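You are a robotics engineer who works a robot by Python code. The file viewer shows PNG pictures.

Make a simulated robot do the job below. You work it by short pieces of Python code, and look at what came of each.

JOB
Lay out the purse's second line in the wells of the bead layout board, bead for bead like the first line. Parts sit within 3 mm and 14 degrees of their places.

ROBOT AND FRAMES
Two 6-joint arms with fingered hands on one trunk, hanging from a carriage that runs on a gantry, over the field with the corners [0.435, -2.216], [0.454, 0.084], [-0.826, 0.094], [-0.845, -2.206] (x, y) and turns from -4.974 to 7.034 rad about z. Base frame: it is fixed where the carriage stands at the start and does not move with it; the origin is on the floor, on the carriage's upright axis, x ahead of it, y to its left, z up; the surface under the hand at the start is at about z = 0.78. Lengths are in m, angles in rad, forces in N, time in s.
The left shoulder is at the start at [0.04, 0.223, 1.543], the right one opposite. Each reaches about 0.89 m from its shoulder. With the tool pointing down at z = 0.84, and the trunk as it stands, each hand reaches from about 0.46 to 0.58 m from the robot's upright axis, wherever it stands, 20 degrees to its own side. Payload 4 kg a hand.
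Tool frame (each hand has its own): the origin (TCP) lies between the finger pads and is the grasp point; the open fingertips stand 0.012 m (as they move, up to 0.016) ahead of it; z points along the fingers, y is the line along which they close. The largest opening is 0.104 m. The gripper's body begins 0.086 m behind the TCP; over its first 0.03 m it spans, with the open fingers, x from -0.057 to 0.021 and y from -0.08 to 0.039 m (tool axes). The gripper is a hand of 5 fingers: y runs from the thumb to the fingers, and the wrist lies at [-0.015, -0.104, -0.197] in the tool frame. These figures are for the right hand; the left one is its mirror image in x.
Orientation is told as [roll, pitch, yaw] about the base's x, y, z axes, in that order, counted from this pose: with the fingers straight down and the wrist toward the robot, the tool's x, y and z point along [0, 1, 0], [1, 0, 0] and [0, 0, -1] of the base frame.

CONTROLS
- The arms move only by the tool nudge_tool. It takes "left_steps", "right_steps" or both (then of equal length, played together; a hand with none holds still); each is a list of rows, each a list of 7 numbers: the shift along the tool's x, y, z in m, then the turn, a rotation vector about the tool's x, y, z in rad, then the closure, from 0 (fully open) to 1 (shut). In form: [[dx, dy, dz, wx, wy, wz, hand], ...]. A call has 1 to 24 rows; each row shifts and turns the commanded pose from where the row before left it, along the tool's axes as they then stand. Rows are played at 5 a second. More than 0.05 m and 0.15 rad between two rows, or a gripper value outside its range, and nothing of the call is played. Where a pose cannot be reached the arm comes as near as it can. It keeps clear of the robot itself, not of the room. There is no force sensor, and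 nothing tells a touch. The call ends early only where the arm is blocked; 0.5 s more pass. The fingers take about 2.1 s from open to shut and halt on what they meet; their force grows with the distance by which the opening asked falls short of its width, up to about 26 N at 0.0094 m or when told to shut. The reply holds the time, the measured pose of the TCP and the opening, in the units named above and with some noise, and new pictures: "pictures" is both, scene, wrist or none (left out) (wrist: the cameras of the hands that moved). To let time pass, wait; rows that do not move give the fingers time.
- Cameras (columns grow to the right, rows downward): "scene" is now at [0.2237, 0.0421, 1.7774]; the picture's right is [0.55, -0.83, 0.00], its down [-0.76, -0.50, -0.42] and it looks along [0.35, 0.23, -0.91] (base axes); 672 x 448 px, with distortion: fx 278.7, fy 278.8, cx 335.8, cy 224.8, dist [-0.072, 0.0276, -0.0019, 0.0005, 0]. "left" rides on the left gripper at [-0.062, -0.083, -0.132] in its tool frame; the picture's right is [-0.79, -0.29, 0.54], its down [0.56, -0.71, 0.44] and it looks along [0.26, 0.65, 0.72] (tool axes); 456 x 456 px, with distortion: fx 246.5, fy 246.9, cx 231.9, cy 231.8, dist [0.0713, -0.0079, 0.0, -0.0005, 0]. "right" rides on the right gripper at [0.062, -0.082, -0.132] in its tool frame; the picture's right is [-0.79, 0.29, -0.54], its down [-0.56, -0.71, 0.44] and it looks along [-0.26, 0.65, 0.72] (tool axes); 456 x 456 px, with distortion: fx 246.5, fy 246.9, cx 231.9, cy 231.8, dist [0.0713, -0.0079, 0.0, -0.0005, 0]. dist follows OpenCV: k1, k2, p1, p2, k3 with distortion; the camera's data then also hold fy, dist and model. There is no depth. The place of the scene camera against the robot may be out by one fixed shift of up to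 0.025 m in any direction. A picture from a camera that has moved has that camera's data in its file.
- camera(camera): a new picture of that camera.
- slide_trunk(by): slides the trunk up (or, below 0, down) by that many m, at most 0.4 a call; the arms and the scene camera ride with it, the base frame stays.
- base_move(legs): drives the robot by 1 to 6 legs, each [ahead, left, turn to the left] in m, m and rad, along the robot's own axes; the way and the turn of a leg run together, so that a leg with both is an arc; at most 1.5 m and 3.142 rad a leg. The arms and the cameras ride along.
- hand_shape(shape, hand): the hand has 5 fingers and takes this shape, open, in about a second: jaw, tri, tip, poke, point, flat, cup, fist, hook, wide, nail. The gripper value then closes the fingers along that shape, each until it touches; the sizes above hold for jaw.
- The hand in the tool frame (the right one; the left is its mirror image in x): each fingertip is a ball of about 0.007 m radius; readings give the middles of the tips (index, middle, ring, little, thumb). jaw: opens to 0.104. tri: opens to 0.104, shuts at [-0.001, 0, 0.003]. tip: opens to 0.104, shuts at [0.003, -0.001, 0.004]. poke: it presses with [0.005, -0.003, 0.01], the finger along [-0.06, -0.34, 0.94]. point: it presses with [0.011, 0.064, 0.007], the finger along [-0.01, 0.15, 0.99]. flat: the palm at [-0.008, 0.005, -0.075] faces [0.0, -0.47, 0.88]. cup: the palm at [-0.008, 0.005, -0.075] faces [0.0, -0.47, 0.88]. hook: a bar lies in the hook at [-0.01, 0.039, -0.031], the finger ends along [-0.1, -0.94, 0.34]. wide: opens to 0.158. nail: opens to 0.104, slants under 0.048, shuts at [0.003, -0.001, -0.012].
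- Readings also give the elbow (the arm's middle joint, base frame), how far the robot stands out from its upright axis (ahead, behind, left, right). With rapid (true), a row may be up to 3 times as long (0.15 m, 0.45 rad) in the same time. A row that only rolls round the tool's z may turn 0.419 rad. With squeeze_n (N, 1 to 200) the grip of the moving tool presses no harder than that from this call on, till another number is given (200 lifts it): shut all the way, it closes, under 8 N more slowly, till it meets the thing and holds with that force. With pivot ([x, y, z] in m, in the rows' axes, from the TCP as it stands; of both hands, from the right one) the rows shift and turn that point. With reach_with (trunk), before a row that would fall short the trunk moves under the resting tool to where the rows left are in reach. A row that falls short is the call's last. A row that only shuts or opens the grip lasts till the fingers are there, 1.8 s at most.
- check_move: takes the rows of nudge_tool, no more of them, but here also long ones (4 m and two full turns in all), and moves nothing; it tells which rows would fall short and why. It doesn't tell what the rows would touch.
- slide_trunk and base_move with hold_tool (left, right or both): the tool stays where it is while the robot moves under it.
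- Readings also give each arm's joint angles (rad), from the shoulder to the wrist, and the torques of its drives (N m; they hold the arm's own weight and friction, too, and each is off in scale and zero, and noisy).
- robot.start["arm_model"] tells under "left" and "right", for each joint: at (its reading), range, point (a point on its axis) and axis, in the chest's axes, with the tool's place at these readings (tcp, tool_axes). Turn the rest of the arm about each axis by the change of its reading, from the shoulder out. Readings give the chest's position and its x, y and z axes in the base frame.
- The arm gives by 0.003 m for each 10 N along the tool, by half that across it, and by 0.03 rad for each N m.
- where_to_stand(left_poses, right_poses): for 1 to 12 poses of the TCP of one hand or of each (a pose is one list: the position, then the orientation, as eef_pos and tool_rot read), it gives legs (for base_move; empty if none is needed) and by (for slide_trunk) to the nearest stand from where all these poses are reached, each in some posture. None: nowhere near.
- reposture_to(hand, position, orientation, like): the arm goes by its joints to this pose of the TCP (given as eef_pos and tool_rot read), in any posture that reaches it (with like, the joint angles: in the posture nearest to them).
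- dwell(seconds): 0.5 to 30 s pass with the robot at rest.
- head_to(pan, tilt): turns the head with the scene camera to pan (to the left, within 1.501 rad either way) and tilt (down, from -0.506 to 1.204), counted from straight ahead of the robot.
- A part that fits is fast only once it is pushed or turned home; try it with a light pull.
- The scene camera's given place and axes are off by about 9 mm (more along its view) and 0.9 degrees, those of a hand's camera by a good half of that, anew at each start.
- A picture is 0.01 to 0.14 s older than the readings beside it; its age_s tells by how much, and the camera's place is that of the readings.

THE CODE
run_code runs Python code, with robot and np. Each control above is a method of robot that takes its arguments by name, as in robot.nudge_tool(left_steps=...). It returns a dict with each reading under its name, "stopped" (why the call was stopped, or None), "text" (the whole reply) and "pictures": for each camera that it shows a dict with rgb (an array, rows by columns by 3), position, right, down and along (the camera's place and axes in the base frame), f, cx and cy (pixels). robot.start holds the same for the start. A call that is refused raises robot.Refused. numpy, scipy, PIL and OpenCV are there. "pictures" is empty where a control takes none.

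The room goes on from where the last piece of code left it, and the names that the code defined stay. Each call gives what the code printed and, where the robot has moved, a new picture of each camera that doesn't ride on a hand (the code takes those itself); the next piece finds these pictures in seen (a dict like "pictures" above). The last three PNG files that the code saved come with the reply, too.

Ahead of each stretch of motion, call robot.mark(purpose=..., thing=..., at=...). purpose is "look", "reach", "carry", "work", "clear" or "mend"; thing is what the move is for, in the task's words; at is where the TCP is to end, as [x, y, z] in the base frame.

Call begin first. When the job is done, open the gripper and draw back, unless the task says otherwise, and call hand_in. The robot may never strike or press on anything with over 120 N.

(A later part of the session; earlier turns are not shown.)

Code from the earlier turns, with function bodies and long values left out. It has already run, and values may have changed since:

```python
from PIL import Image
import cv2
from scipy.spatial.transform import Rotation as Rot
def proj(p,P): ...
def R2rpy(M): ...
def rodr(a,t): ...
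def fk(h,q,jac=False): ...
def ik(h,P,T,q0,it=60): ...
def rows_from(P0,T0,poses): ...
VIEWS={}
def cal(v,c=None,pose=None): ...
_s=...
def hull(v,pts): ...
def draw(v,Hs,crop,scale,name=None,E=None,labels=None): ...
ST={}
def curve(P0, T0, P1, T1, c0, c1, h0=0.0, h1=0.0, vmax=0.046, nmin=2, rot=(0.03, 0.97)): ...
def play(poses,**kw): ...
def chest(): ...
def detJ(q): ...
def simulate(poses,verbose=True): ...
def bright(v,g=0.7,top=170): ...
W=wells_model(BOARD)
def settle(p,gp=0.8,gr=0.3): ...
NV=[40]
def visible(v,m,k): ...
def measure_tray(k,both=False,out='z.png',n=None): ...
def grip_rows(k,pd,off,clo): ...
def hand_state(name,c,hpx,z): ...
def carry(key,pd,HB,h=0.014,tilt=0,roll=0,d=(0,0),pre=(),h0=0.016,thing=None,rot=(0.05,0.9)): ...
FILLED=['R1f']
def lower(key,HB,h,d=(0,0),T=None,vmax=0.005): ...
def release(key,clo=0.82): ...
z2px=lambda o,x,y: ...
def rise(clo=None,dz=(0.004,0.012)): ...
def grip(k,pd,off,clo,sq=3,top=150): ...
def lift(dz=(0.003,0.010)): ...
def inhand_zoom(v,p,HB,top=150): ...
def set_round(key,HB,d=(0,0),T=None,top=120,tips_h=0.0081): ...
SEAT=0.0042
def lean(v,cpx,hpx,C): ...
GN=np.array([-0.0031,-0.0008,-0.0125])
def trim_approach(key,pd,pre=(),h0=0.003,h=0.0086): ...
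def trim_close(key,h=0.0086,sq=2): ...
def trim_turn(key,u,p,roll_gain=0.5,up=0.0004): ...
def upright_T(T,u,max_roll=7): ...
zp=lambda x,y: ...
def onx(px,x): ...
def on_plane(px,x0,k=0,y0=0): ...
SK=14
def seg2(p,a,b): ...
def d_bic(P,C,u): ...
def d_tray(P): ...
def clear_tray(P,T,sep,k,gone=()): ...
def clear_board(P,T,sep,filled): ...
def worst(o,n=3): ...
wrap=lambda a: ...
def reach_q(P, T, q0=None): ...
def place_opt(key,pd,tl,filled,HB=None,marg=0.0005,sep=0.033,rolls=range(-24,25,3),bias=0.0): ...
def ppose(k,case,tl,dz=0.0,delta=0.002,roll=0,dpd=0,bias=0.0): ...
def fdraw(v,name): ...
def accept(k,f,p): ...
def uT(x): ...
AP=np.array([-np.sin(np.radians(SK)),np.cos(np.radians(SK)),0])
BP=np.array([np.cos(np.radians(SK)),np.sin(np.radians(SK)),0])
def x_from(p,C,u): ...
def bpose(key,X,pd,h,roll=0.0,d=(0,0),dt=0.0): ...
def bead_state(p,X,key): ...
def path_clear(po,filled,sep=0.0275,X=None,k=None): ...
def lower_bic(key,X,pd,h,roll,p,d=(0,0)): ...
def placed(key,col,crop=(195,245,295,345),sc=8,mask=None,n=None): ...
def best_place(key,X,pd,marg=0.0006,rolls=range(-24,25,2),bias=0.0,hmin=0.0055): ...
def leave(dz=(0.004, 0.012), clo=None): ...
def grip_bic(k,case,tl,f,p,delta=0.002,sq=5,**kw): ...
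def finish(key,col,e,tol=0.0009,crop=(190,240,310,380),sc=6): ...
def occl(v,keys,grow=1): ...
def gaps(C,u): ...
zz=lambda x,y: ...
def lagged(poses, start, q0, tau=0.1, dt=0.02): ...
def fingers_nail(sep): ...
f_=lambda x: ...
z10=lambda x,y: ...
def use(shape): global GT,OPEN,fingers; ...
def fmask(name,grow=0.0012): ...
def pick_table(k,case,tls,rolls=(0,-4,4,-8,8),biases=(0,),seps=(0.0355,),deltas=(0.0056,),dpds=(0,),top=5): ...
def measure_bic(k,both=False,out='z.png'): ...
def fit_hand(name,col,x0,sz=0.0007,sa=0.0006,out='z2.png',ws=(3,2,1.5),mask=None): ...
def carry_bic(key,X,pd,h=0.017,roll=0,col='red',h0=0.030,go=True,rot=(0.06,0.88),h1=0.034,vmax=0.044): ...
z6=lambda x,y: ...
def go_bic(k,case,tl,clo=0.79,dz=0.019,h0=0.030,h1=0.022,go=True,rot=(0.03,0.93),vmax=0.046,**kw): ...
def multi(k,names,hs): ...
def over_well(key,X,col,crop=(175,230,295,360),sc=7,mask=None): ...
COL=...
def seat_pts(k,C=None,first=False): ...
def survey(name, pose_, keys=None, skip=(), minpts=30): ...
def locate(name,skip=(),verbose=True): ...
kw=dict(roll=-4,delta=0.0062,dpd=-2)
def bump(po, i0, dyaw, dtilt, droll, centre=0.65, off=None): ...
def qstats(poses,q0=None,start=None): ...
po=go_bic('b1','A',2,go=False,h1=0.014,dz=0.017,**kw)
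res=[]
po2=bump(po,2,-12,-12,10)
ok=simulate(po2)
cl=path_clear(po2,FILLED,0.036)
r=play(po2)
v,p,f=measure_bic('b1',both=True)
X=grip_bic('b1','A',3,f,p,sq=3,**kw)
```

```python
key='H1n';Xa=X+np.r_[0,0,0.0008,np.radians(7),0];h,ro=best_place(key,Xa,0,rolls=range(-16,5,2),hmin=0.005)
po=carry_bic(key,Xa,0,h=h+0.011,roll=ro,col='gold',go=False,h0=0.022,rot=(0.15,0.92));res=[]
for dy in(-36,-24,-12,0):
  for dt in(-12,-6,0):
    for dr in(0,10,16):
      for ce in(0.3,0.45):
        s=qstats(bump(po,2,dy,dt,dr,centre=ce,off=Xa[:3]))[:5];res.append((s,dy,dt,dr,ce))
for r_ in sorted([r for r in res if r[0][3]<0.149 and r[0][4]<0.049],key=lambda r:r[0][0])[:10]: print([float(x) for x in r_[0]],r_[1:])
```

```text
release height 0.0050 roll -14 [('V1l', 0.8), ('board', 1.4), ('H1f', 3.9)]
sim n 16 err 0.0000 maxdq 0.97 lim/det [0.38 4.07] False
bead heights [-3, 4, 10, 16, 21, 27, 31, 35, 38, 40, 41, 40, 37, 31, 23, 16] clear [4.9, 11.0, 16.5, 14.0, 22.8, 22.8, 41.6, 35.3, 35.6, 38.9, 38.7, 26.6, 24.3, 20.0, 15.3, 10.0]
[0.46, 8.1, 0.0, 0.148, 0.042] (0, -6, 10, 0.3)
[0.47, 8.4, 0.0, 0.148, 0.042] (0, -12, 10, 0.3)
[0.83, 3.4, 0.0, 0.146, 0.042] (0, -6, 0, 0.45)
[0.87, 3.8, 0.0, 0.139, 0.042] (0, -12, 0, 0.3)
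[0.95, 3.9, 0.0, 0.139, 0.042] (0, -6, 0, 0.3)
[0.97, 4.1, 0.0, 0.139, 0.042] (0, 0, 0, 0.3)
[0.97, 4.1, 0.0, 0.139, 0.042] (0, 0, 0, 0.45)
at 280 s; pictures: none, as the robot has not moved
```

```python
def jblend(pre,Pp,Tp,off,c0,c1,h0,h1,vmax=0.044,qend=None):
    Rb,tb,q=chest()
    for a,b,c in pre: q,e=ik('left',Rb.T@(a-tb),Rb.T@b,q)
    qa=q;qb,e=ik('left',Rb.T@(Pp-tb),Rb.T@Tp,np.array(VIEWS['v142']['rd']['left_joint angles']) if qend is None else qend);assert e<1e-3
    A=pre[-1][0]+pre[-1][1]@off;Bp=Pp+Tp@off;I3=pre[-1][1]
    for vm in np.arange(vmax,0.02,-0.002):
        base=curve(A,I3,Bp,I3,c0,c1,h0=h0,h1=h1,vmax=vm);out=[]
        for a,_,c in base:
            s=np.clip((a-A)[:2]@(Bp-A)[:2]/((Bp-A)[:2]@(Bp-A)[:2]),0,1);Tn=Rb@fk('left',qa+(qb-qa)*s)[1];out.append((a-Tn@off,Tn,c))
        out[-1]=(Pp,Tp,c1);s=qstats(pre+out)
        if s[3]<0.149 and s[4]<0.049: break
    print([float(x) for x in s[:5]]);return pre+out
Pp,Tp=bpose(key,Xa,0,h+0.011,ro)
po=jblend(lift((0.003,0.010)),Pp,Tp,Xa[:3],1,1,0.026,0.034);simulate(po)
print([int(round(((a+b@Xa[:3])[2]-0.7963)*1000)) for a,b,c in po],path_clear(po,FILLED));print([np.degrees(R2rpy(b)).round().astype(int).tolist() for a,b,c in po])
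```

```text
[0.25, 8.3, 0.0, 0.147, 0.029]
sim n 22 err 0.0000 maxdq 0.25 lim/det [0.38 8.35] True
[-3, 4, 8, 13, 18, 22, 27, 30, 34, 36, 38, 40, 41, 42, 42, 41, 40, 37, 32, 27, 21, 16] [4.9, 11.0, 15.2, 16.5, 15.5, 21.1, 22.9, 29.5, 41.5, 37.2, 30.6, 35.4, 37.4, 37.9, 34.1, 30.5, 29.1, 26.0, 20.8, 17.4, 13.6, 10.0]
[[2, -5, -43], [2, -5, -43], [2, -4, -43], [0, -3, -43], [-2, -1, -43], [-5, 2, -42], [-7, 6, -41], [-9, 10, -39], [-11, 14, -37], [-11, 17, -34], [-10, 18, -31], [-9, 19, -26], [-8, 18, -21], [-7, 16, -16], [-7, 12, -10], [-8, 8, -4], [-11, 3, 2], [-15, -1, 8], [-18, -4, 13], [-21, -6, 16], [-22, -7, 18], [-22, -7, 18]]
at 280 s; pictures: none, as the robot has not moved
```

```python
robot.mark(purpose='carry',thing='amber bicone bead to its well in the second line',at=[float(t) for t in Pp-[0,0,0.011]])
play(po)
v,p,X1=over_well(key,Xa,'gold')
```

```text
t 284.6 stop None pos [ 0.4656 -0.0133  0.8064] yaw 18.0 err mm [ 1.6 -1.9 -0.7] mrad [-1.  1.  2.] w 0.0088
v150 wells 3 beads 0 true-read mm/mrad [-0.3 -0.3  0.   0.1  0.  -0.3] res 0.41
v150 in hand mm [-5.4 -2.5 -4.7] along pinch -1.1 along bead -2.7 below tips 7.8 skew 14.1 tilt 19.6 rms 0.53 23
bead-well mm [ 1.  -4.8 16.1] yaw -8.2 tilt 2.8
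true-cmd [ 1.2 -2.2 -0.6] [-0.0066, 0.0089, -0.012] [0.0, -0.0139, -0.0137]
at 285 s; pictures: scene, z2.png, z.png
```

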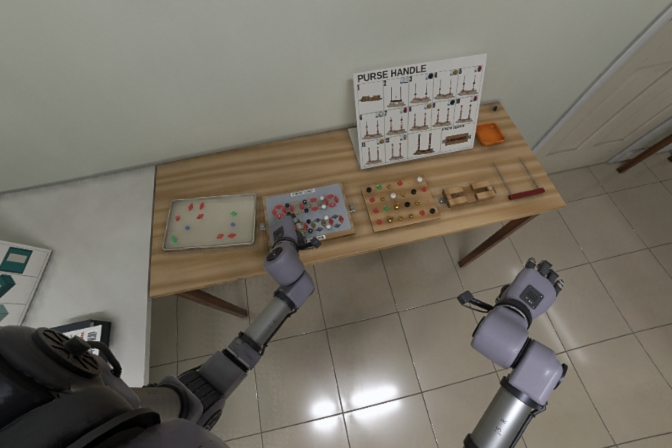

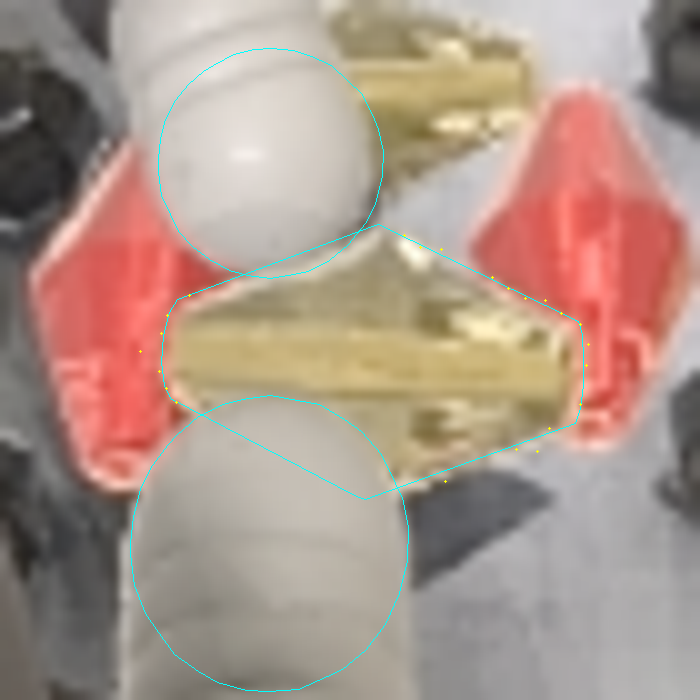

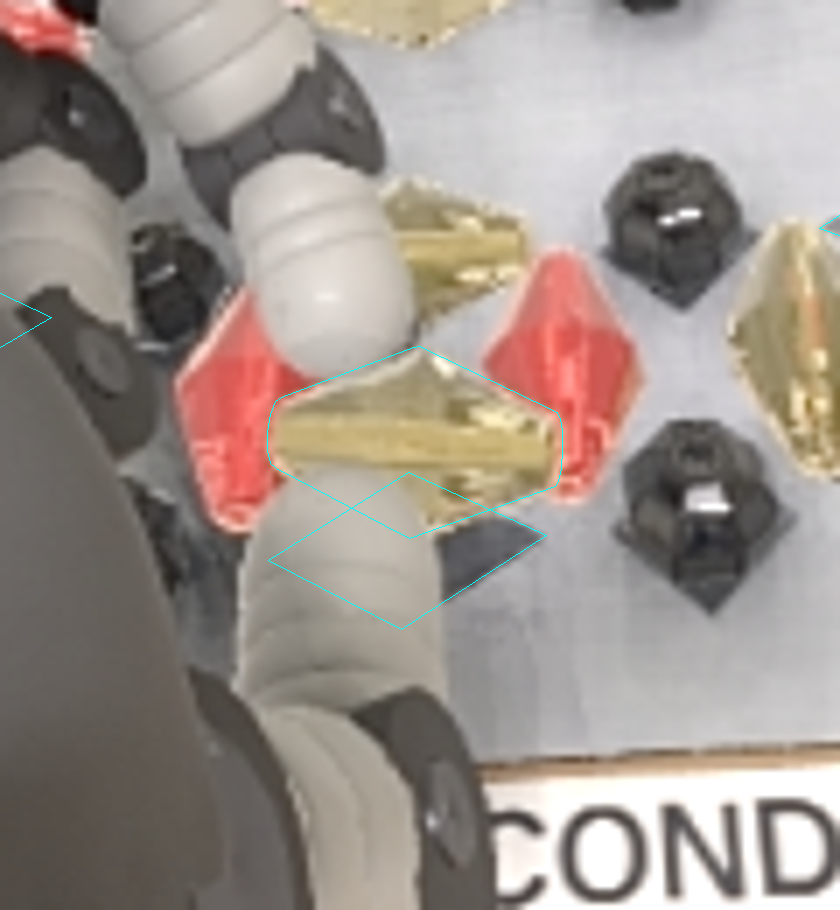

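```python
X=X1.copy()
for pd_ in (0,-4): h,ro=best_place(key,X,pd_,rolls=range(-20,-5,2),hmin=0.005)
print(np.degrees(R2rpy(bpose(key,X,-4,h,ro)[1])),[float(x) for x in reach_q(*bpose(key,X,-4,h,ro),q0=np.array(ST['r']['left_joint angles']))])
```

```text
release height 0.0088 roll -20 [('V1l', 0.7), ('board', 3.4), ('R0n', 9.3)]
release height 0.0085 roll -20 [('V1l', 0.8), ('board', 3.1), ('H1f', 8.6)]
[-26.3609  -8.8322  22.6729] [5.0711910331245504e-08, 0.3754542796362952, 25.5020978841699]
at 285 s; pictures: none, as the robot has not moved
```

```python
h,ro=best_place(key,X,-3,rolls=(-18,),hmin=0.005)
p,e=lower_bic(key,X,-3,h,ro,p)
X2=fit_hand('v%d'%NV[0],'gold',X,sz=0.001,sa=0.0004);c,_,_=bead_state(p,X2,key);e=c-[0,0,h]
if np.linalg.norm(e)<0.0025: v,p,x=finish(key,'gold',e,crop=(180,235,300,375))
```

```text
release height 0.0090 roll -18 [('V1l', 0.6), ('board', 4.3), ('H1f', 8.5)]
clear [7.7, 3.6, 1.3]
t 285.5 stop None pos [ 0.4647 -0.0087  0.799 ] yaw 23.7 err mm [ 0.8  0.2 -0.1] mrad [ 3. -2.  3.] w 0.0088
v151 wells 3 beads 0 true-read mm/mrad [-0.7  0.3 -0.9  0.2 -0.   0. ] res 0.35
bead-well mm [0.1 0.5 8. ] yaw -2.8 tilt 0.2
v151 in hand mm [-5.3 -2.8 -4.7] along pinch -1.4 along bead -2.6 below tips 7.8 skew 16.5 tilt 20.3 rms 0.52 25
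bead-well mm [-0.1  0.4  7.9] yaw -4.7 tilt 1.6
t 286.8 stop None pos [ 0.4646 -0.0087  0.7988] yaw 23.5 err mm [ 0.6  0.3 -0.3] mrad [ 4. -1.  1.] w 0.0187
[-0.0069, 0.0145, -0.012] [0.0, -0.0178, -0.0125]
v152 wells 3 beads 0 true-read mm/mrad [-0.1  0.  -0.5  0.1 -0.   0.3] res 0.54
v152 H1n off mm [-0.3  0.   0.1] yaw -2.1 tilt 2.7 rms 0.45 37
at 287 s; pictures: scene, z2.png, z.png
```

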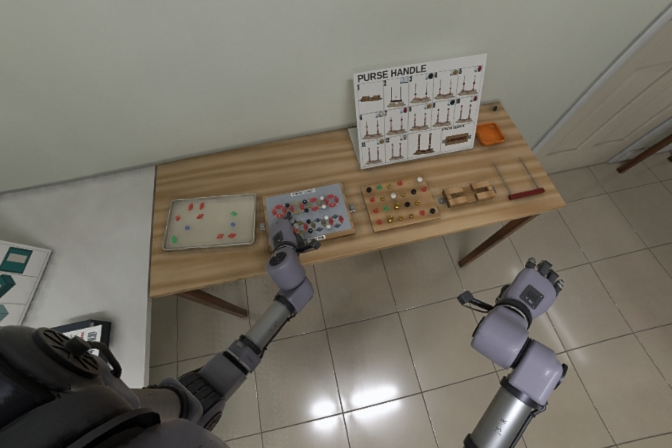

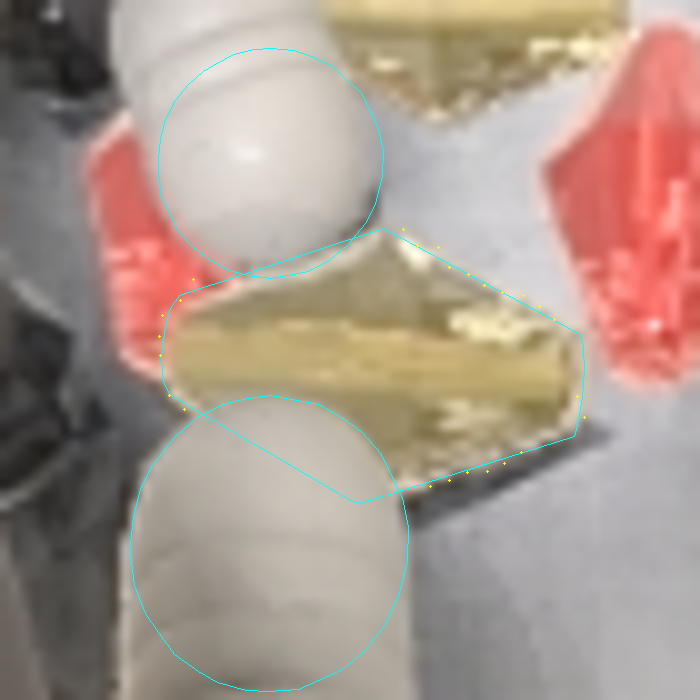

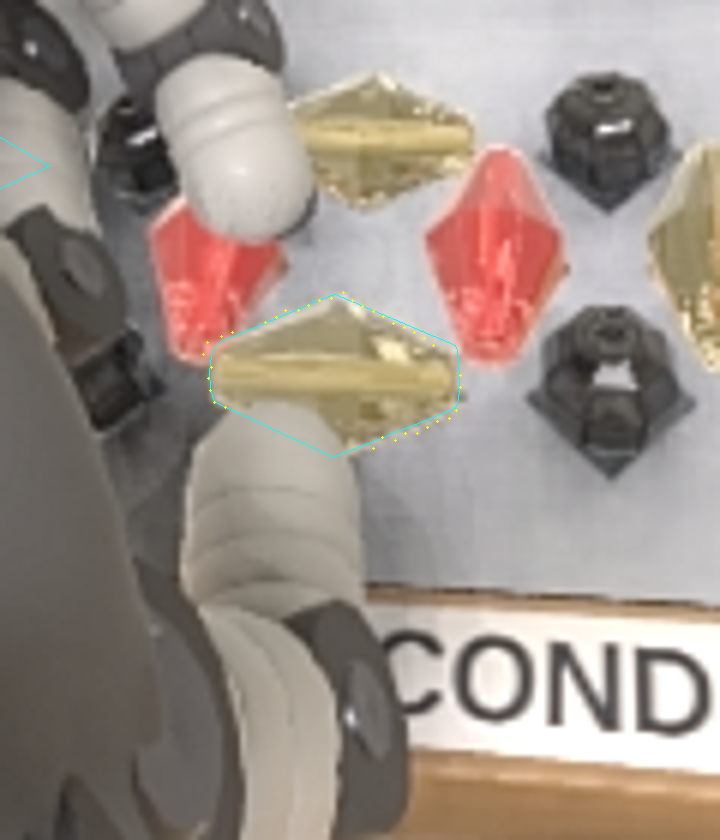

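```python
settle(p,0.5)
pick_table('b15','A',(14,18),deltas=(0.0062,),rolls=(3,6,9),dpds=(0,6),top=6);print()
pick_table('b14','B',(-10,-14),deltas=(0.0062,),rolls=(3,6,9),dpds=(0,6),top=6)
po=go_bic('b15','A',16,go=False,roll=7,delta=0.0062,dpd=5)
```

```text
(2.1, 14, 9, 0, 0.0062, 6, [('floor', 2.1), ('rim', 3.1), ('sp3', 4.0)])
(2.0, 18, 9, 0, 0.0062, 6, [('floor', 2.0), ('rim', 3.0), ('sp3', 3.2)])
(1.8, 14, 6, 0, 0.0062, 6, [('rim', 1.8), ('floor', 3.1), ('sp3', 4.6)])
(1.6, 18, 6, 0, 0.0062, 6, [('rim', 1.6), ('floor', 3.0), ('sp3', 3.9)])
(0.8, 14, 6, 0, 0.0062, 0, [('rim', 0.8), ('sp3', 1.6), ('floor', 3.1)])
(0.7, 14, 9, 0, 0.0062, 0, [('sp3', 0.7), ('rim', 2.0), ('floor', 2.1)])

(2.0, -10, 9, 0, 0.0062, 0, [('floor', 2.0), ('rim', 2.0), ('b15', 15.3)])
(2.0, -10, 9, 0, 0.0062, 6, [('floor', 2.0), ('rim', 2.7), ('b15', 13.6)])
(1.9, -14, 9, 0, 0.0062, 0, [('floor', 1.9), ('rim', 1.9), ('b15', 15.7)])
(1.9, -14, 9, 0, 0.0062, 6, [('floor', 1.9), ('rim', 2.5), ('b15', 14.0)])
(1.5, -10, 6, 0, 0.0062, 6, [('rim', 1.5), ('floor', 2.9), ('b15', 13.3)])
(1.3, -14, 6, 0, 0.0062, 6, [('rim', 1.3), ('floor', 2.8), ('b15', 13.7)])
sim n 10 err 0.0000 maxdq 0.19 lim/det [ 0.37 25.87] True
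pd 19 clear [3.5, 11.0, 20.1, 29.1, 35.7, 41.0, 37.6, 33.2, 19.7, 13.9]
at 287 s; pictures: none, as the robot has not moved
```

```python
kw=dict(roll=7,delta=0.0060,dpd=6)
r=go_bic('b15','A',15,**kw);print(r['left_fingertips'][0],r['left_fingertips'][4])
v,p,f=measure_bic('b15',both=True)
```

```text
sim n 10 err 0.0000 maxdq 0.19 lim/det [ 0.37 25.87] True
pd 20 clear [3.5, 11.0, 20.1, 29.1, 35.6, 40.9, 37.5, 33.1, 19.5, 13.8]
t 289.9 stop None pos [0.5028 0.2038 0.8062] yaw 33.3 err mm [-1.2 -1.2  0.8] mrad [ 4. -1. -4.] w 0.021
[-0.0061, 0.0168, -0.0119] [0.0003, -0.0183, -0.0139]
v153 landmarks ['b3'] true-read [ 0.4 -0.3 -0.  -0.  -0.  -0.3] res 0.12
v153 b15 shift mm [ 0.1 -0.7] [(103, 0.39, 56), (253, 0.65, 39), (253, 0.8, 40)] map h 104 true-cmd [-0.8 -1.5  0.8]
at 290 s; pictures: scene, z.png
```

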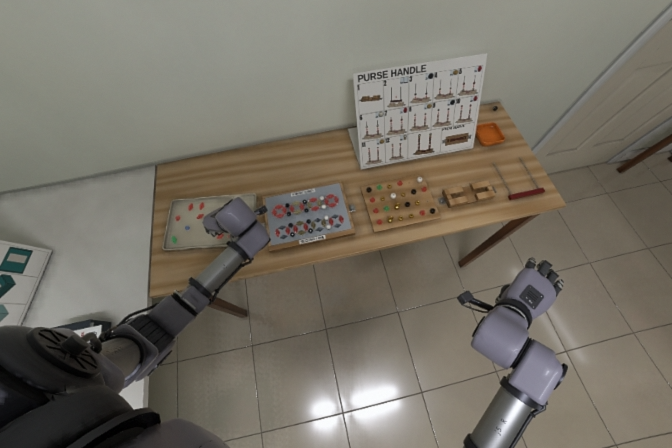

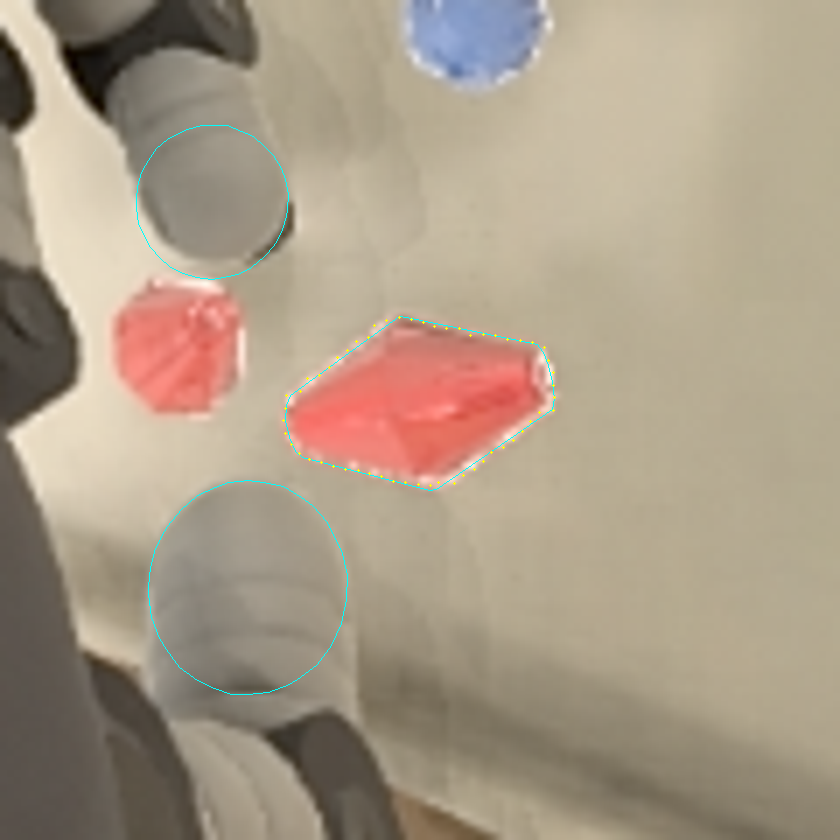

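```python
X=grip_bic('b15','A',15,f,p,sq=3,**kw)
```

```text
[('rim', 1.8), ('floor', 2.5), ('sp3', 3.2)]
t 292.2 stop None pos [0.504  0.2046 0.7867] yaw 32.9 err mm [-0.2  0.2  0.3] mrad [ 4. -2.  3.] w 0.0097
[-0.0066, 0.0105, -0.012] [0.0003, -0.0145, -0.0129] [4.7, 7.8, 0.03, 4.86, -1.25, -0.21, 0.16]
v154 landmarks ['b3'] true-read [ 0.7 -0.7 -0.3 -0.1  0.2 -0.6] res 0.22
if unmoved [-2.5 -1.  -6.3] [3.2 7.4]
v154 in hand mm [-2.4 -1.7 -6.3] along pinch -1.0 along bead 0.4 below tips 6.2 skew 4.6 tilt 8.1 rms 0.38 32
at 292 s; pictures: scene, z2.png
```

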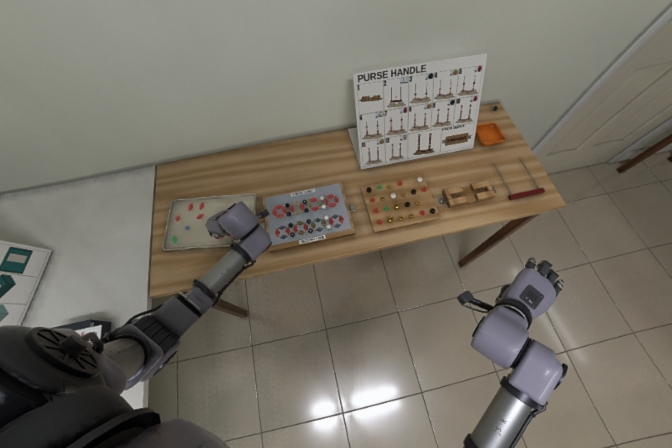

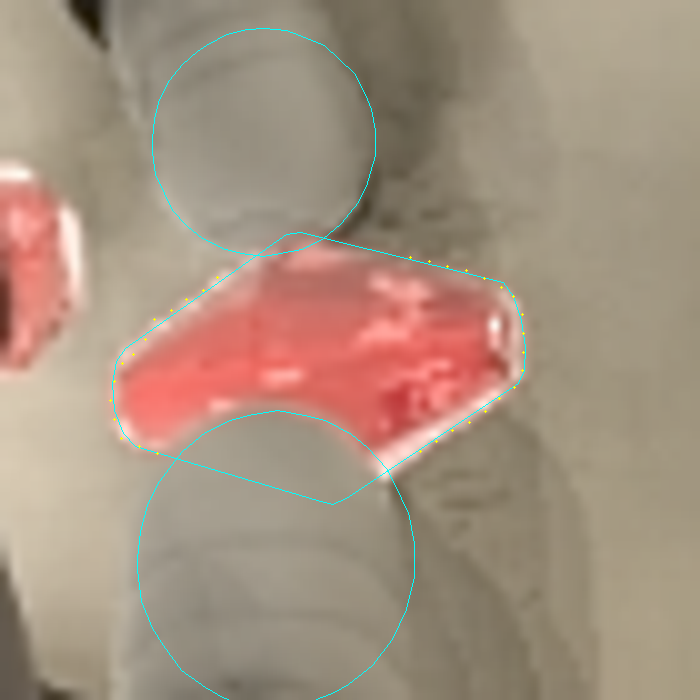

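```python
def expect(X): return np.r_[X[:2],max(X[2],GN[2]+0.0076),max(X[3],np.radians(SK+11)),X[4]]
key='H0f';Xa=expect(X);h,ro=best_place(key,Xa,-2,rolls=range(-6,9,2),hmin=0.0055)
carry_bic(key,Xa,-2,h=h+0.011,roll=ro,h0=0.024,h1=0.026,vmax=0.038)
v,p,X1=over_well(key,Xa,'red')
```

```text
release height 0.0070 roll -4 [('V0r', 0.6), ('FH0n', 1.4), ('V0l', 5.5)]
sim n 9 err 0.0000 maxdq 0.11 lim/det [ 0.43 30.38] True
bead heights [-3, 4, 13, 26, 34, 38, 37, 27, 18] clear [4.7, 9.3, 15.3, 29.9, 32.7, 37.1, 26.1, 17.9, 9.8]
t 295.2 stop None pos [0.4958 0.0464 0.808 ] yaw 22.9 err mm [ 0.7  1.1 -1. ] mrad [ 4. -0.  2.] w 0.009
v155 wells 0 beads 7 true-read mm/mrad [-0.3 -0.3  0.4  0.   0.  -0.3] res 0.65
v155 in hand mm [-3.6 -2.6 -4.8] along pinch -1.6 along bead -0.9 below tips 7.7 skew 14.1 tilt 12.7 rms 0.3 34
bead-well mm [-0.  -0.7 17.4] yaw -4.6 tilt 5.0
true-cmd [ 0.4  0.8 -0.7] [-0.0074, 0.0088, -0.0115] [0.0003, -0.0145, -0.0129]
at 295 s; pictures: scene, z2.png, z.png
```

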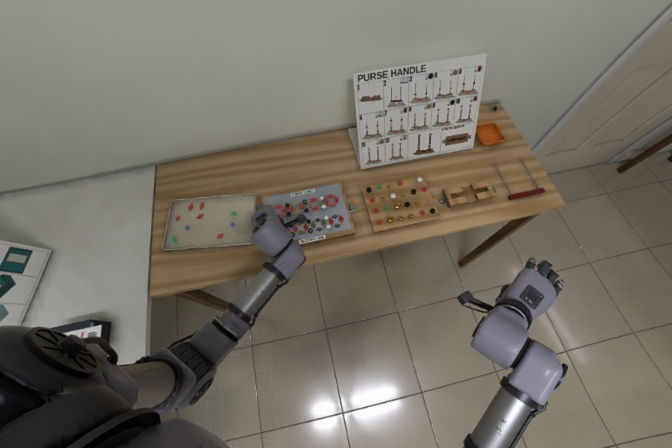

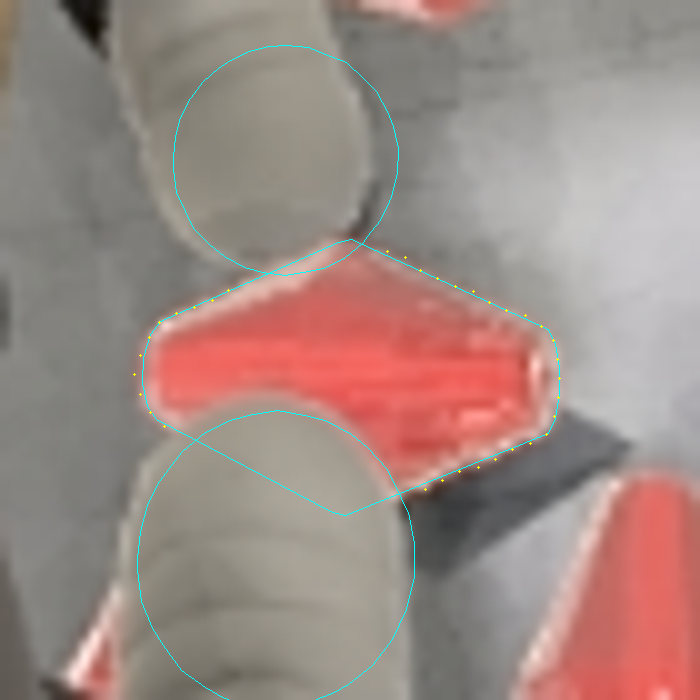

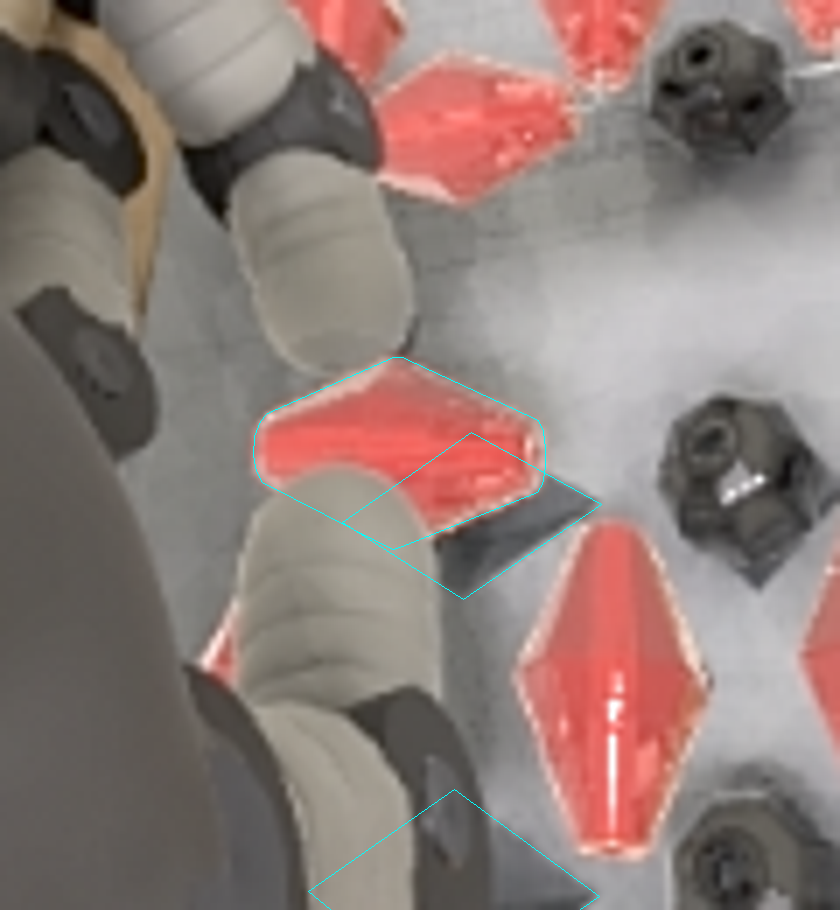

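```python
z7=lambda x,y:(175+x/7-.5,230+y/7-.5)
for k,hp in(('R0f',(709,438)),('R0n',(722,866))): Cc=W[k]+[0,0,SEAT];lean(v,proj(v,Cc)[0],z7(*hp),Cc)
X=np.r_[X1[:4],(Xa[4]+X1[4])/2];h,ro=best_place(key,X,-2,rolls=range(-6,3,2),hmin=0.0058,marg=0.0008)
p,e=lower_bic(key,X,-2,h,ro,p)
if np.linalg.norm(e)<0.0025: v,p,x=finish(key,'red',e,crop=(180,235,300,375))
```

```text
hole leans 16.0 toward 35 centre off mm [0. 0. 0.]
hole leans 12.3 toward 52 centre off mm [0. 0. 0.]
release height 0.0060 roll -4 [('V0r', 0.9), ('FH0n', 1.3), ('V0l', 4.3)]
clear [8.3, 5.7, 3.4, 2.3]
t 296.2 stop None pos [0.4963 0.0466 0.7961] yaw 25.7 err mm [ 0.9 -0.  -0.7] mrad [0. 0. 1.] w 0.009
v156 wells 0 beads 7 true-read mm/mrad [-1.2  0.2  0.5  0.   0.  -0.3] res 0.6
bead-well mm [-0.3  0.2  5.8] yaw -2.0 tilt 0.0
t 297.4 stop None pos [0.4964 0.0462 0.7968] yaw 25.7 err mm [ 1.1 -0.3 -0.1] mrad [-1. -1.  1.] w 0.0181
[-0.0069, 0.0154, -0.0117] [-0.0003, -0.0177, -0.0132]
v157 wells 0 beads 8 true-read mm/mrad [-1.3  0.4 -0.   0.   0.  -0.2] res 0.58
v157 H0f off mm [0.1 0.1 0.1] yaw 0.7 tilt 4.3 rms 0.47 40
at 297 s; pictures: scene, z.png
```

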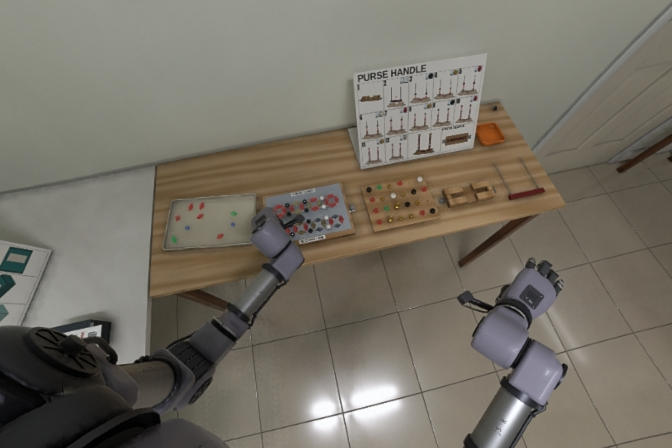

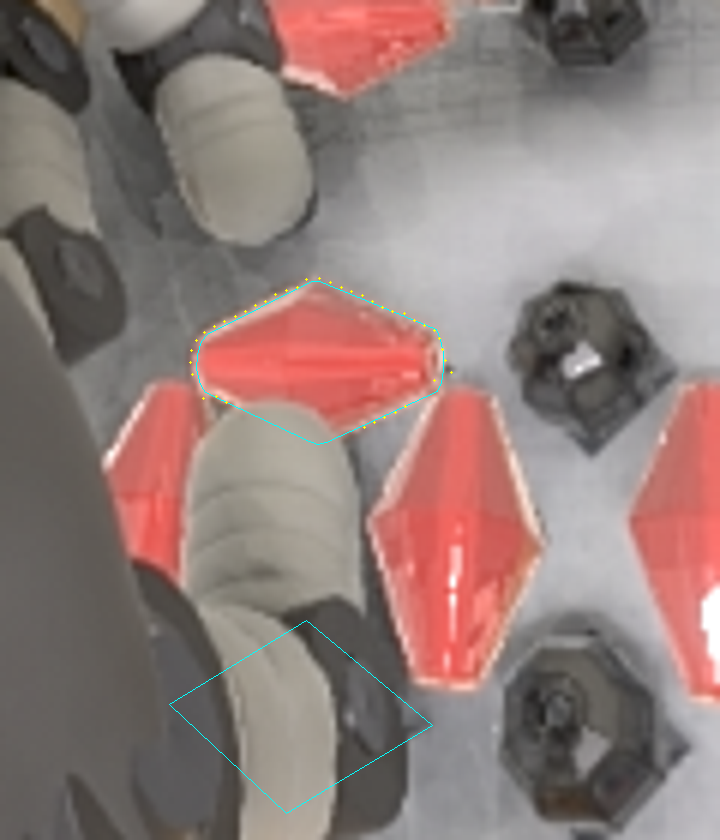

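```python
def rzoom(items,out='z.png',top=110,g=0.7):
    ims=[];org={}
    for nm,k in items:
        vv=cal(VIEWS[nm],None,VIEWS[nm].get('pose') or locate(nm,FILLED,False));C=W[k]+[0,0,SEAT];c=proj(vv,C)[0].astype(int);org[nm,k]=(c[0]-20,c[1]-20)
        tp=top if COL[k]=='black' else 255
        a=draw(bright(vv,g if COL[k]=='black' else 1.6,tp),[hull(vv,C+_s*0.0069)],(c[0]-20,c[1]-20,c[0]+20,c[1]+20),12,None)
        for q in proj(vv,[C,C+[0,0,0.0066]]): cv2.drawMarker(a,tuple(int(t) for t in (q+0.5-c+20)*12),(0,255,255),cv2.MARKER_CROSS,8,1)
        th=np.linspace(0,2*np.pi,40);ring=C+0.0066*np.c_[np.sin(np.radians(14))*np.cos(th),np.sin(np.radians(14))*np.sin(th),np.full(40,np.cos(np.radians(14)))]
        cv2.polylines(a,[((proj(vv,ring)+0.5-c+20)*12).astype(np.int32)],True,(255,255,0),1);cv2.putText(a,nm+' '+k,(5,15),0,0.5,(255,0,0),1);ims.append(a)
    while len(ims)%3: ims.append(np.zeros_like(ims[0]))
    Image.fromarray(np.vstack([np.hstack(ims[i:i+3]) for i in range(0,len(ims),3)])).save(out);return org
org=rzoom([('v157','R0f'),('v155','R0f'),('v116','R0f'),('v157','R0n'),('v111','R0n'),('v106','R0n')])
```

```text
at 297 s; pictures: z.png
```

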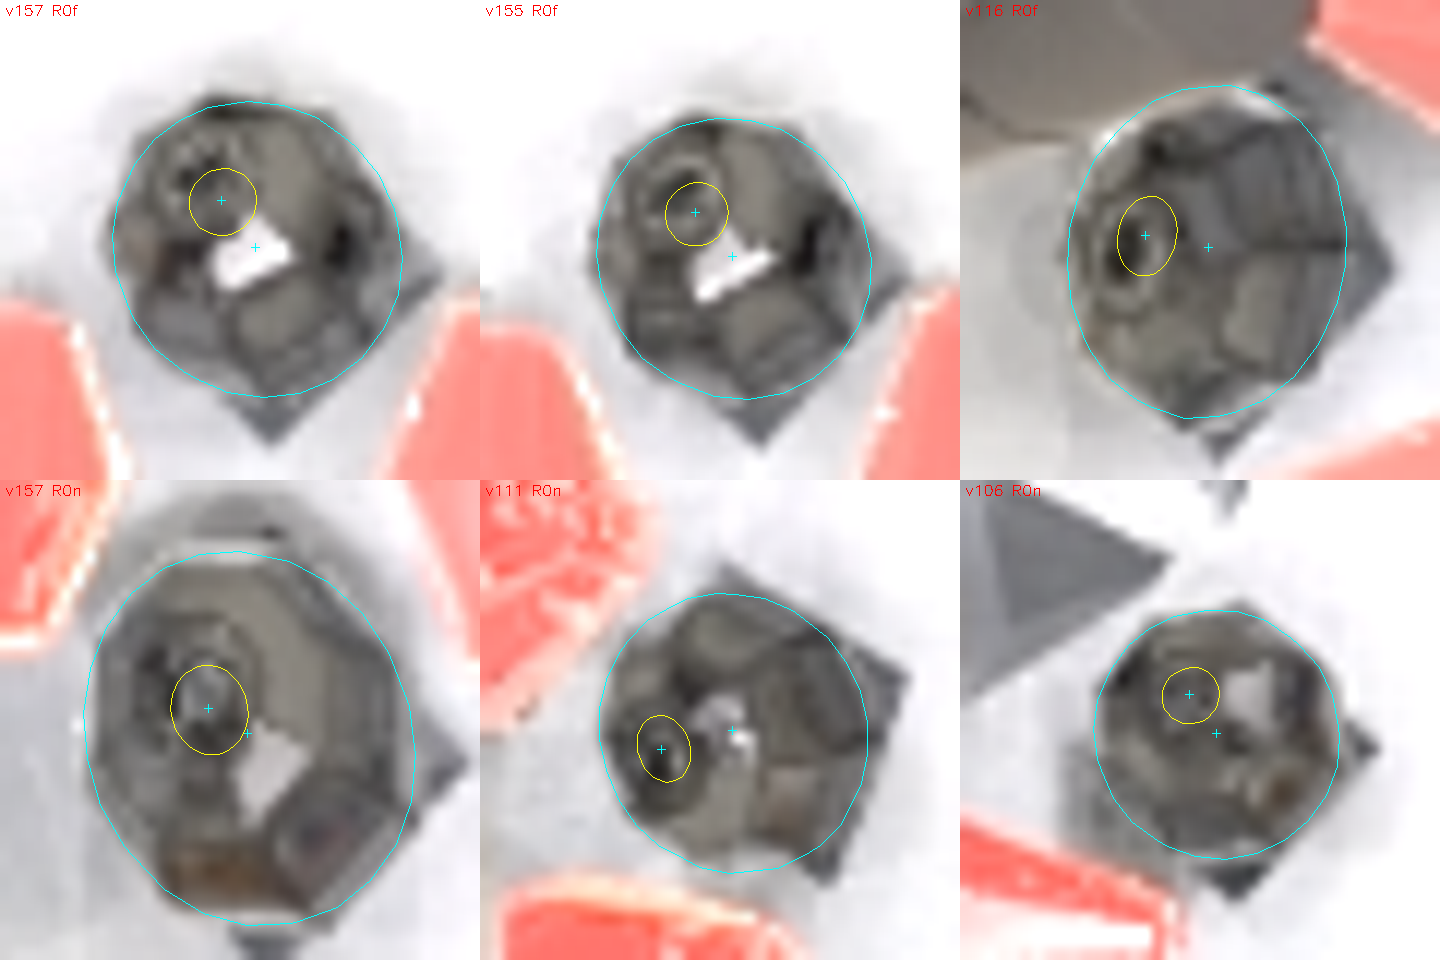

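```python
settle(p,0.5)
kw=dict(roll=7,delta=0.0060,dpd=6)
r=go_bic('b14','B',-12,h0=0.022,h1=0.016,**kw);print(r['left_fingertips'][0],r['left_fingertips'][4])
v,p,f=measure_bic('b14')
```

```text
sim n 8 err 0.0000 maxdq 0.16 lim/det [ 0.53 17.47] True
pd 18 clear [3.4, 10.0, 17.6, 34.3, 35.0, 29.1, 19.7, 13.3]
t 300.1 stop None pos [0.5104 0.2386 0.8045] yaw 32.1 err mm [-0.5 -0.7  0.7] mrad [ 3. -4. -2.] w 0.0213
[-0.0071, 0.0171, -0.012] [0.0004, -0.0193, -0.0132]
v158 landmarks ['b2', 'b3'] true-read [ 0.8  0.1  0.5  0.1 -0.4 -0.1] res 0.19
v158 b14 shift mm [-0.1  0.1] [(281, 0.36, 43)] map h 282 true-cmd [ 0.3 -0.6  1.1]
at 300 s; pictures: scene, z.png
```

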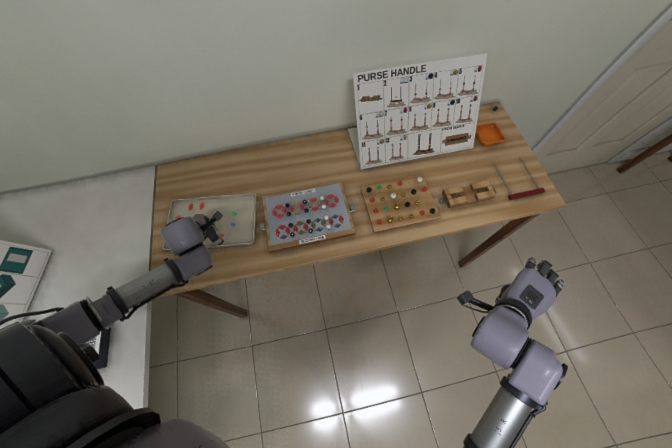

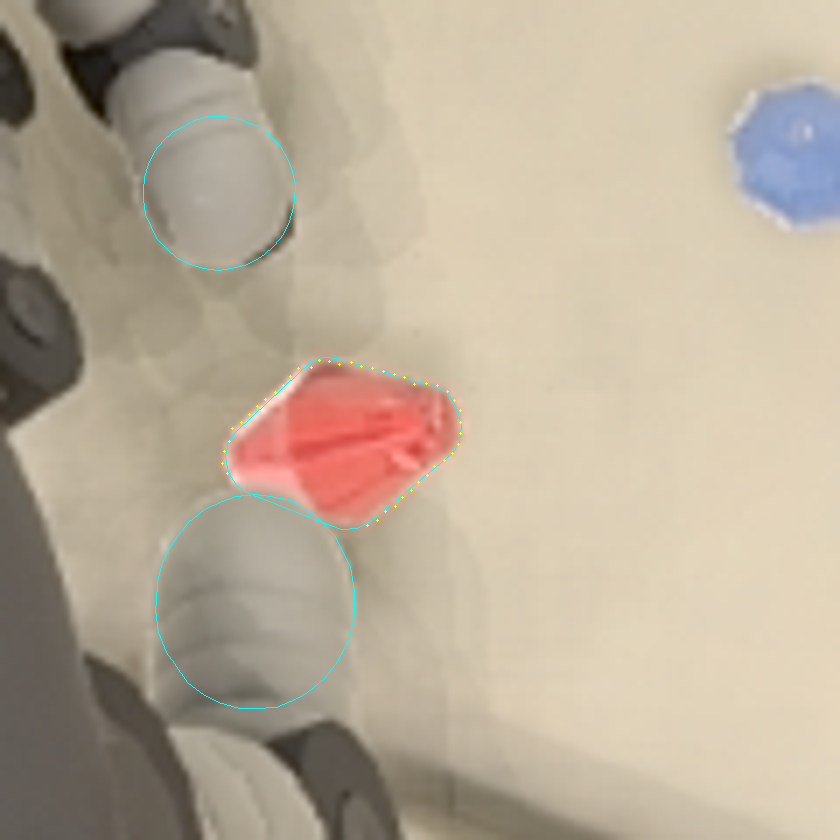

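```python
X=grip_bic('b14','B',-12,f,p,sq=3,**kw)
```

```text
[('rim', 1.2), ('floor', 2.3), ('sp3', 37.4)]
t 302.1 stop None pos [0.5102 0.2395 0.7841] yaw 31.2 err mm [-0.7  0.1 -0.7] mrad [4. 4. 1.] w 0.0104
[-0.0067, 0.01, -0.0121] [-0.0013, -0.0135, -0.0124] [-0.13, 11.13, -0.01, 3.68, -1.14, 0.06, 0.15]
v159 landmarks ['b2', 'b3'] true-read [ 0.4 -0.4  0.2  0.1 -0.1 -0.1] res 0.34
if unmoved [-3.1 -0.5 -7.1] [ 8.4 -9.5]
v159 in hand mm [-2.7 -1.2 -7.1] along pinch -0.4 along bead 0.3 below tips 5.4 skew 13.8 tilt -6.9 rms 0.51 31
at 302 s; pictures: scene, z2.png
```

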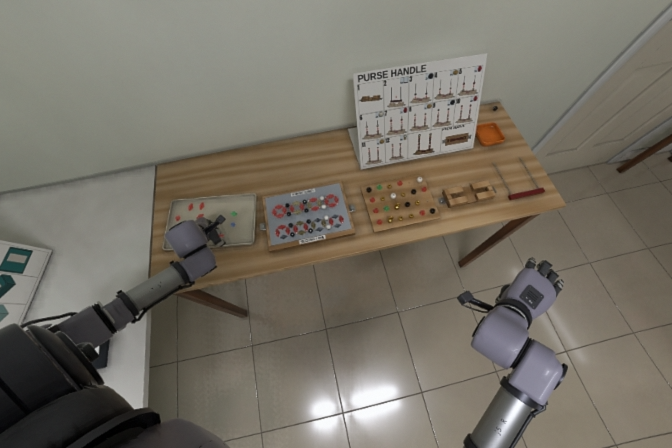

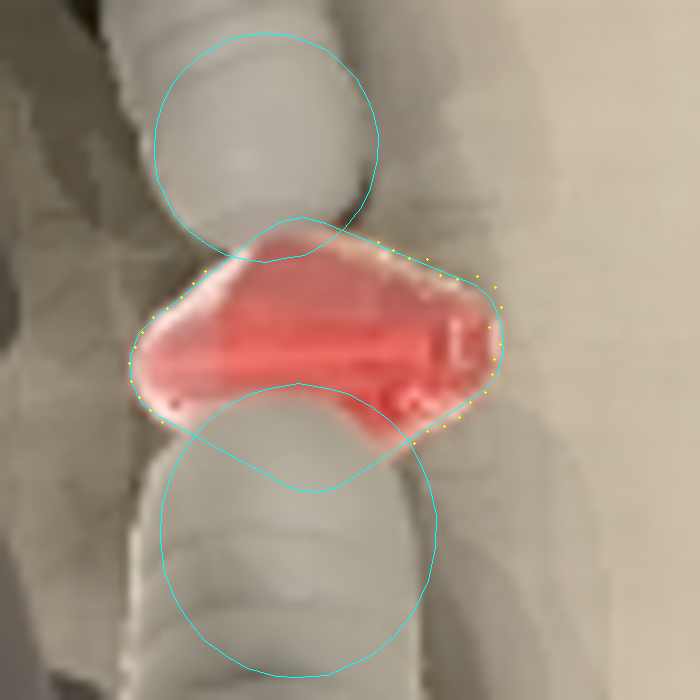

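```python
key='H0n';Xa=expect(X);h,ro=best_place(key,Xa,-2,rolls=range(-16,3,2),hmin=0.0055)
carry_bic(key,Xa,-2,h=h+0.012,roll=ro,h0=0.024,h1=0.026,vmax=0.040)
v,p,X1=over_well(key,Xa,'red')
```

```text
release height 0.0055 roll -2 [('V0l', 0.8), ('H0f', 0.9), ('board', 4.3)]
sim n 10 err 0.0000 maxdq 0.19 lim/det [ 0.37 17.95] True
bead heights [-3, 4, 13, 24, 31, 36, 38, 35, 26, 17] clear [5.3, 10.3, 17.0, 25.9, 32.0, 35.2, 37.4, 25.7, 16.3, 10.3]
t 304.6 stop None pos [0.462  0.0469 0.808 ] yaw 26.0 err mm [-0.3  0.2 -1.3] mrad [2. 1. 4.] w 0.0086
v160 wells 0 beads 10 true-read mm/mrad [ 0.4 -0.6  0.7 -0.  -0.  -0.1] res 0.52
v160 in hand mm [-2.9 -1.3 -4.8] along pinch -0.6 along bead 0.1 below tips 7.7 skew 16.8 tilt -4.9 rms 0.42 31
bead-well mm [ 0.  -0.6 16.9] yaw -4.7 tilt 2.2
true-cmd [ 0.1 -0.4 -0.5] [-0.0067, 0.01, -0.0121] [-0.0013, -0.0135, -0.0124]
at 305 s; pictures: scene, z2.png, z.png
```

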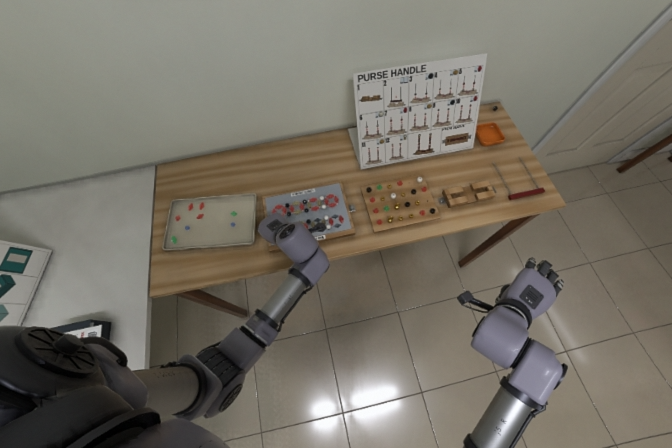

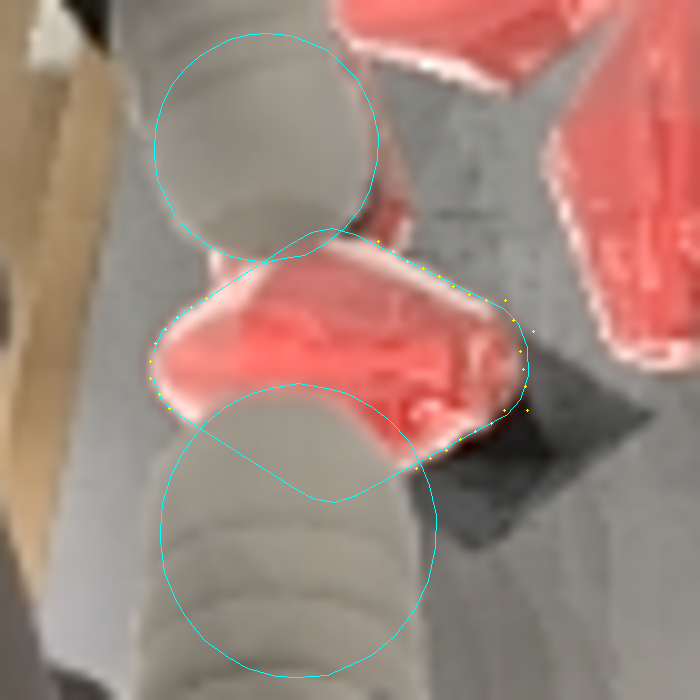

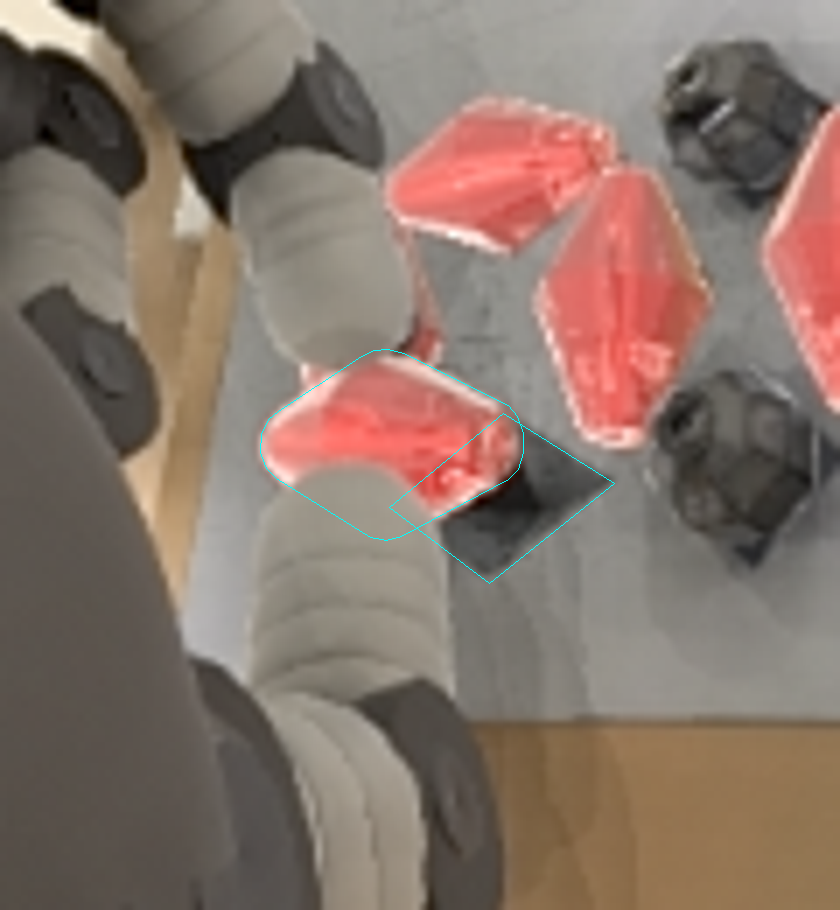

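```python
X=np.r_[X1[:4],(Xa[4]+X1[4])/2];h,ro=best_place(key,X,-2,rolls=range(-10,-1,2),hmin=0.0058,marg=0.0011)
p,e=lower_bic(key,X,-2,h,ro,p)
if np.linalg.norm(e)<0.0025: v,p,x=finish(key,'red',e,crop=(180,235,300,375))
```

```text
release height 0.0058 roll -8 [('V0l', 1.1), ('board', 3.0), ('H0f', 4.5)]
clear [8.7, 6.0, 3.3, 1.9]
t 305.7 stop None pos [0.4619 0.0471 0.7967] yaw 29.2 err mm [-0.7  0.3 -0.9] mrad [-1. -3.  1.] w 0.0086
v161 wells 0 beads 8 true-read mm/mrad [-0.1 -0.6  0.4 -0.1  0.  -0. ] res 0.44
bead-well mm [-0.8 -0.3  5.3] yaw -2.0 tilt -0.1
t 307.1 stop None pos [0.462  0.0471 0.797 ] yaw 29.2 err mm [-0.7  0.3 -0.7] mrad [-1. -3.  0.] w 0.0184
[-0.0073, 0.0161, -0.0118] [-0.0013, -0.0186, -0.0127]
v162 wells 0 beads 8 true-read mm/mrad [ 0.2  0.2  0.1 -0.1  0.   0.1] res 0.41
v162 H0n off mm [0.5 0.1 0.1] yaw -3.4 tilt 2.0 rms 0.59 43
at 307 s; pictures: scene, z.png
```

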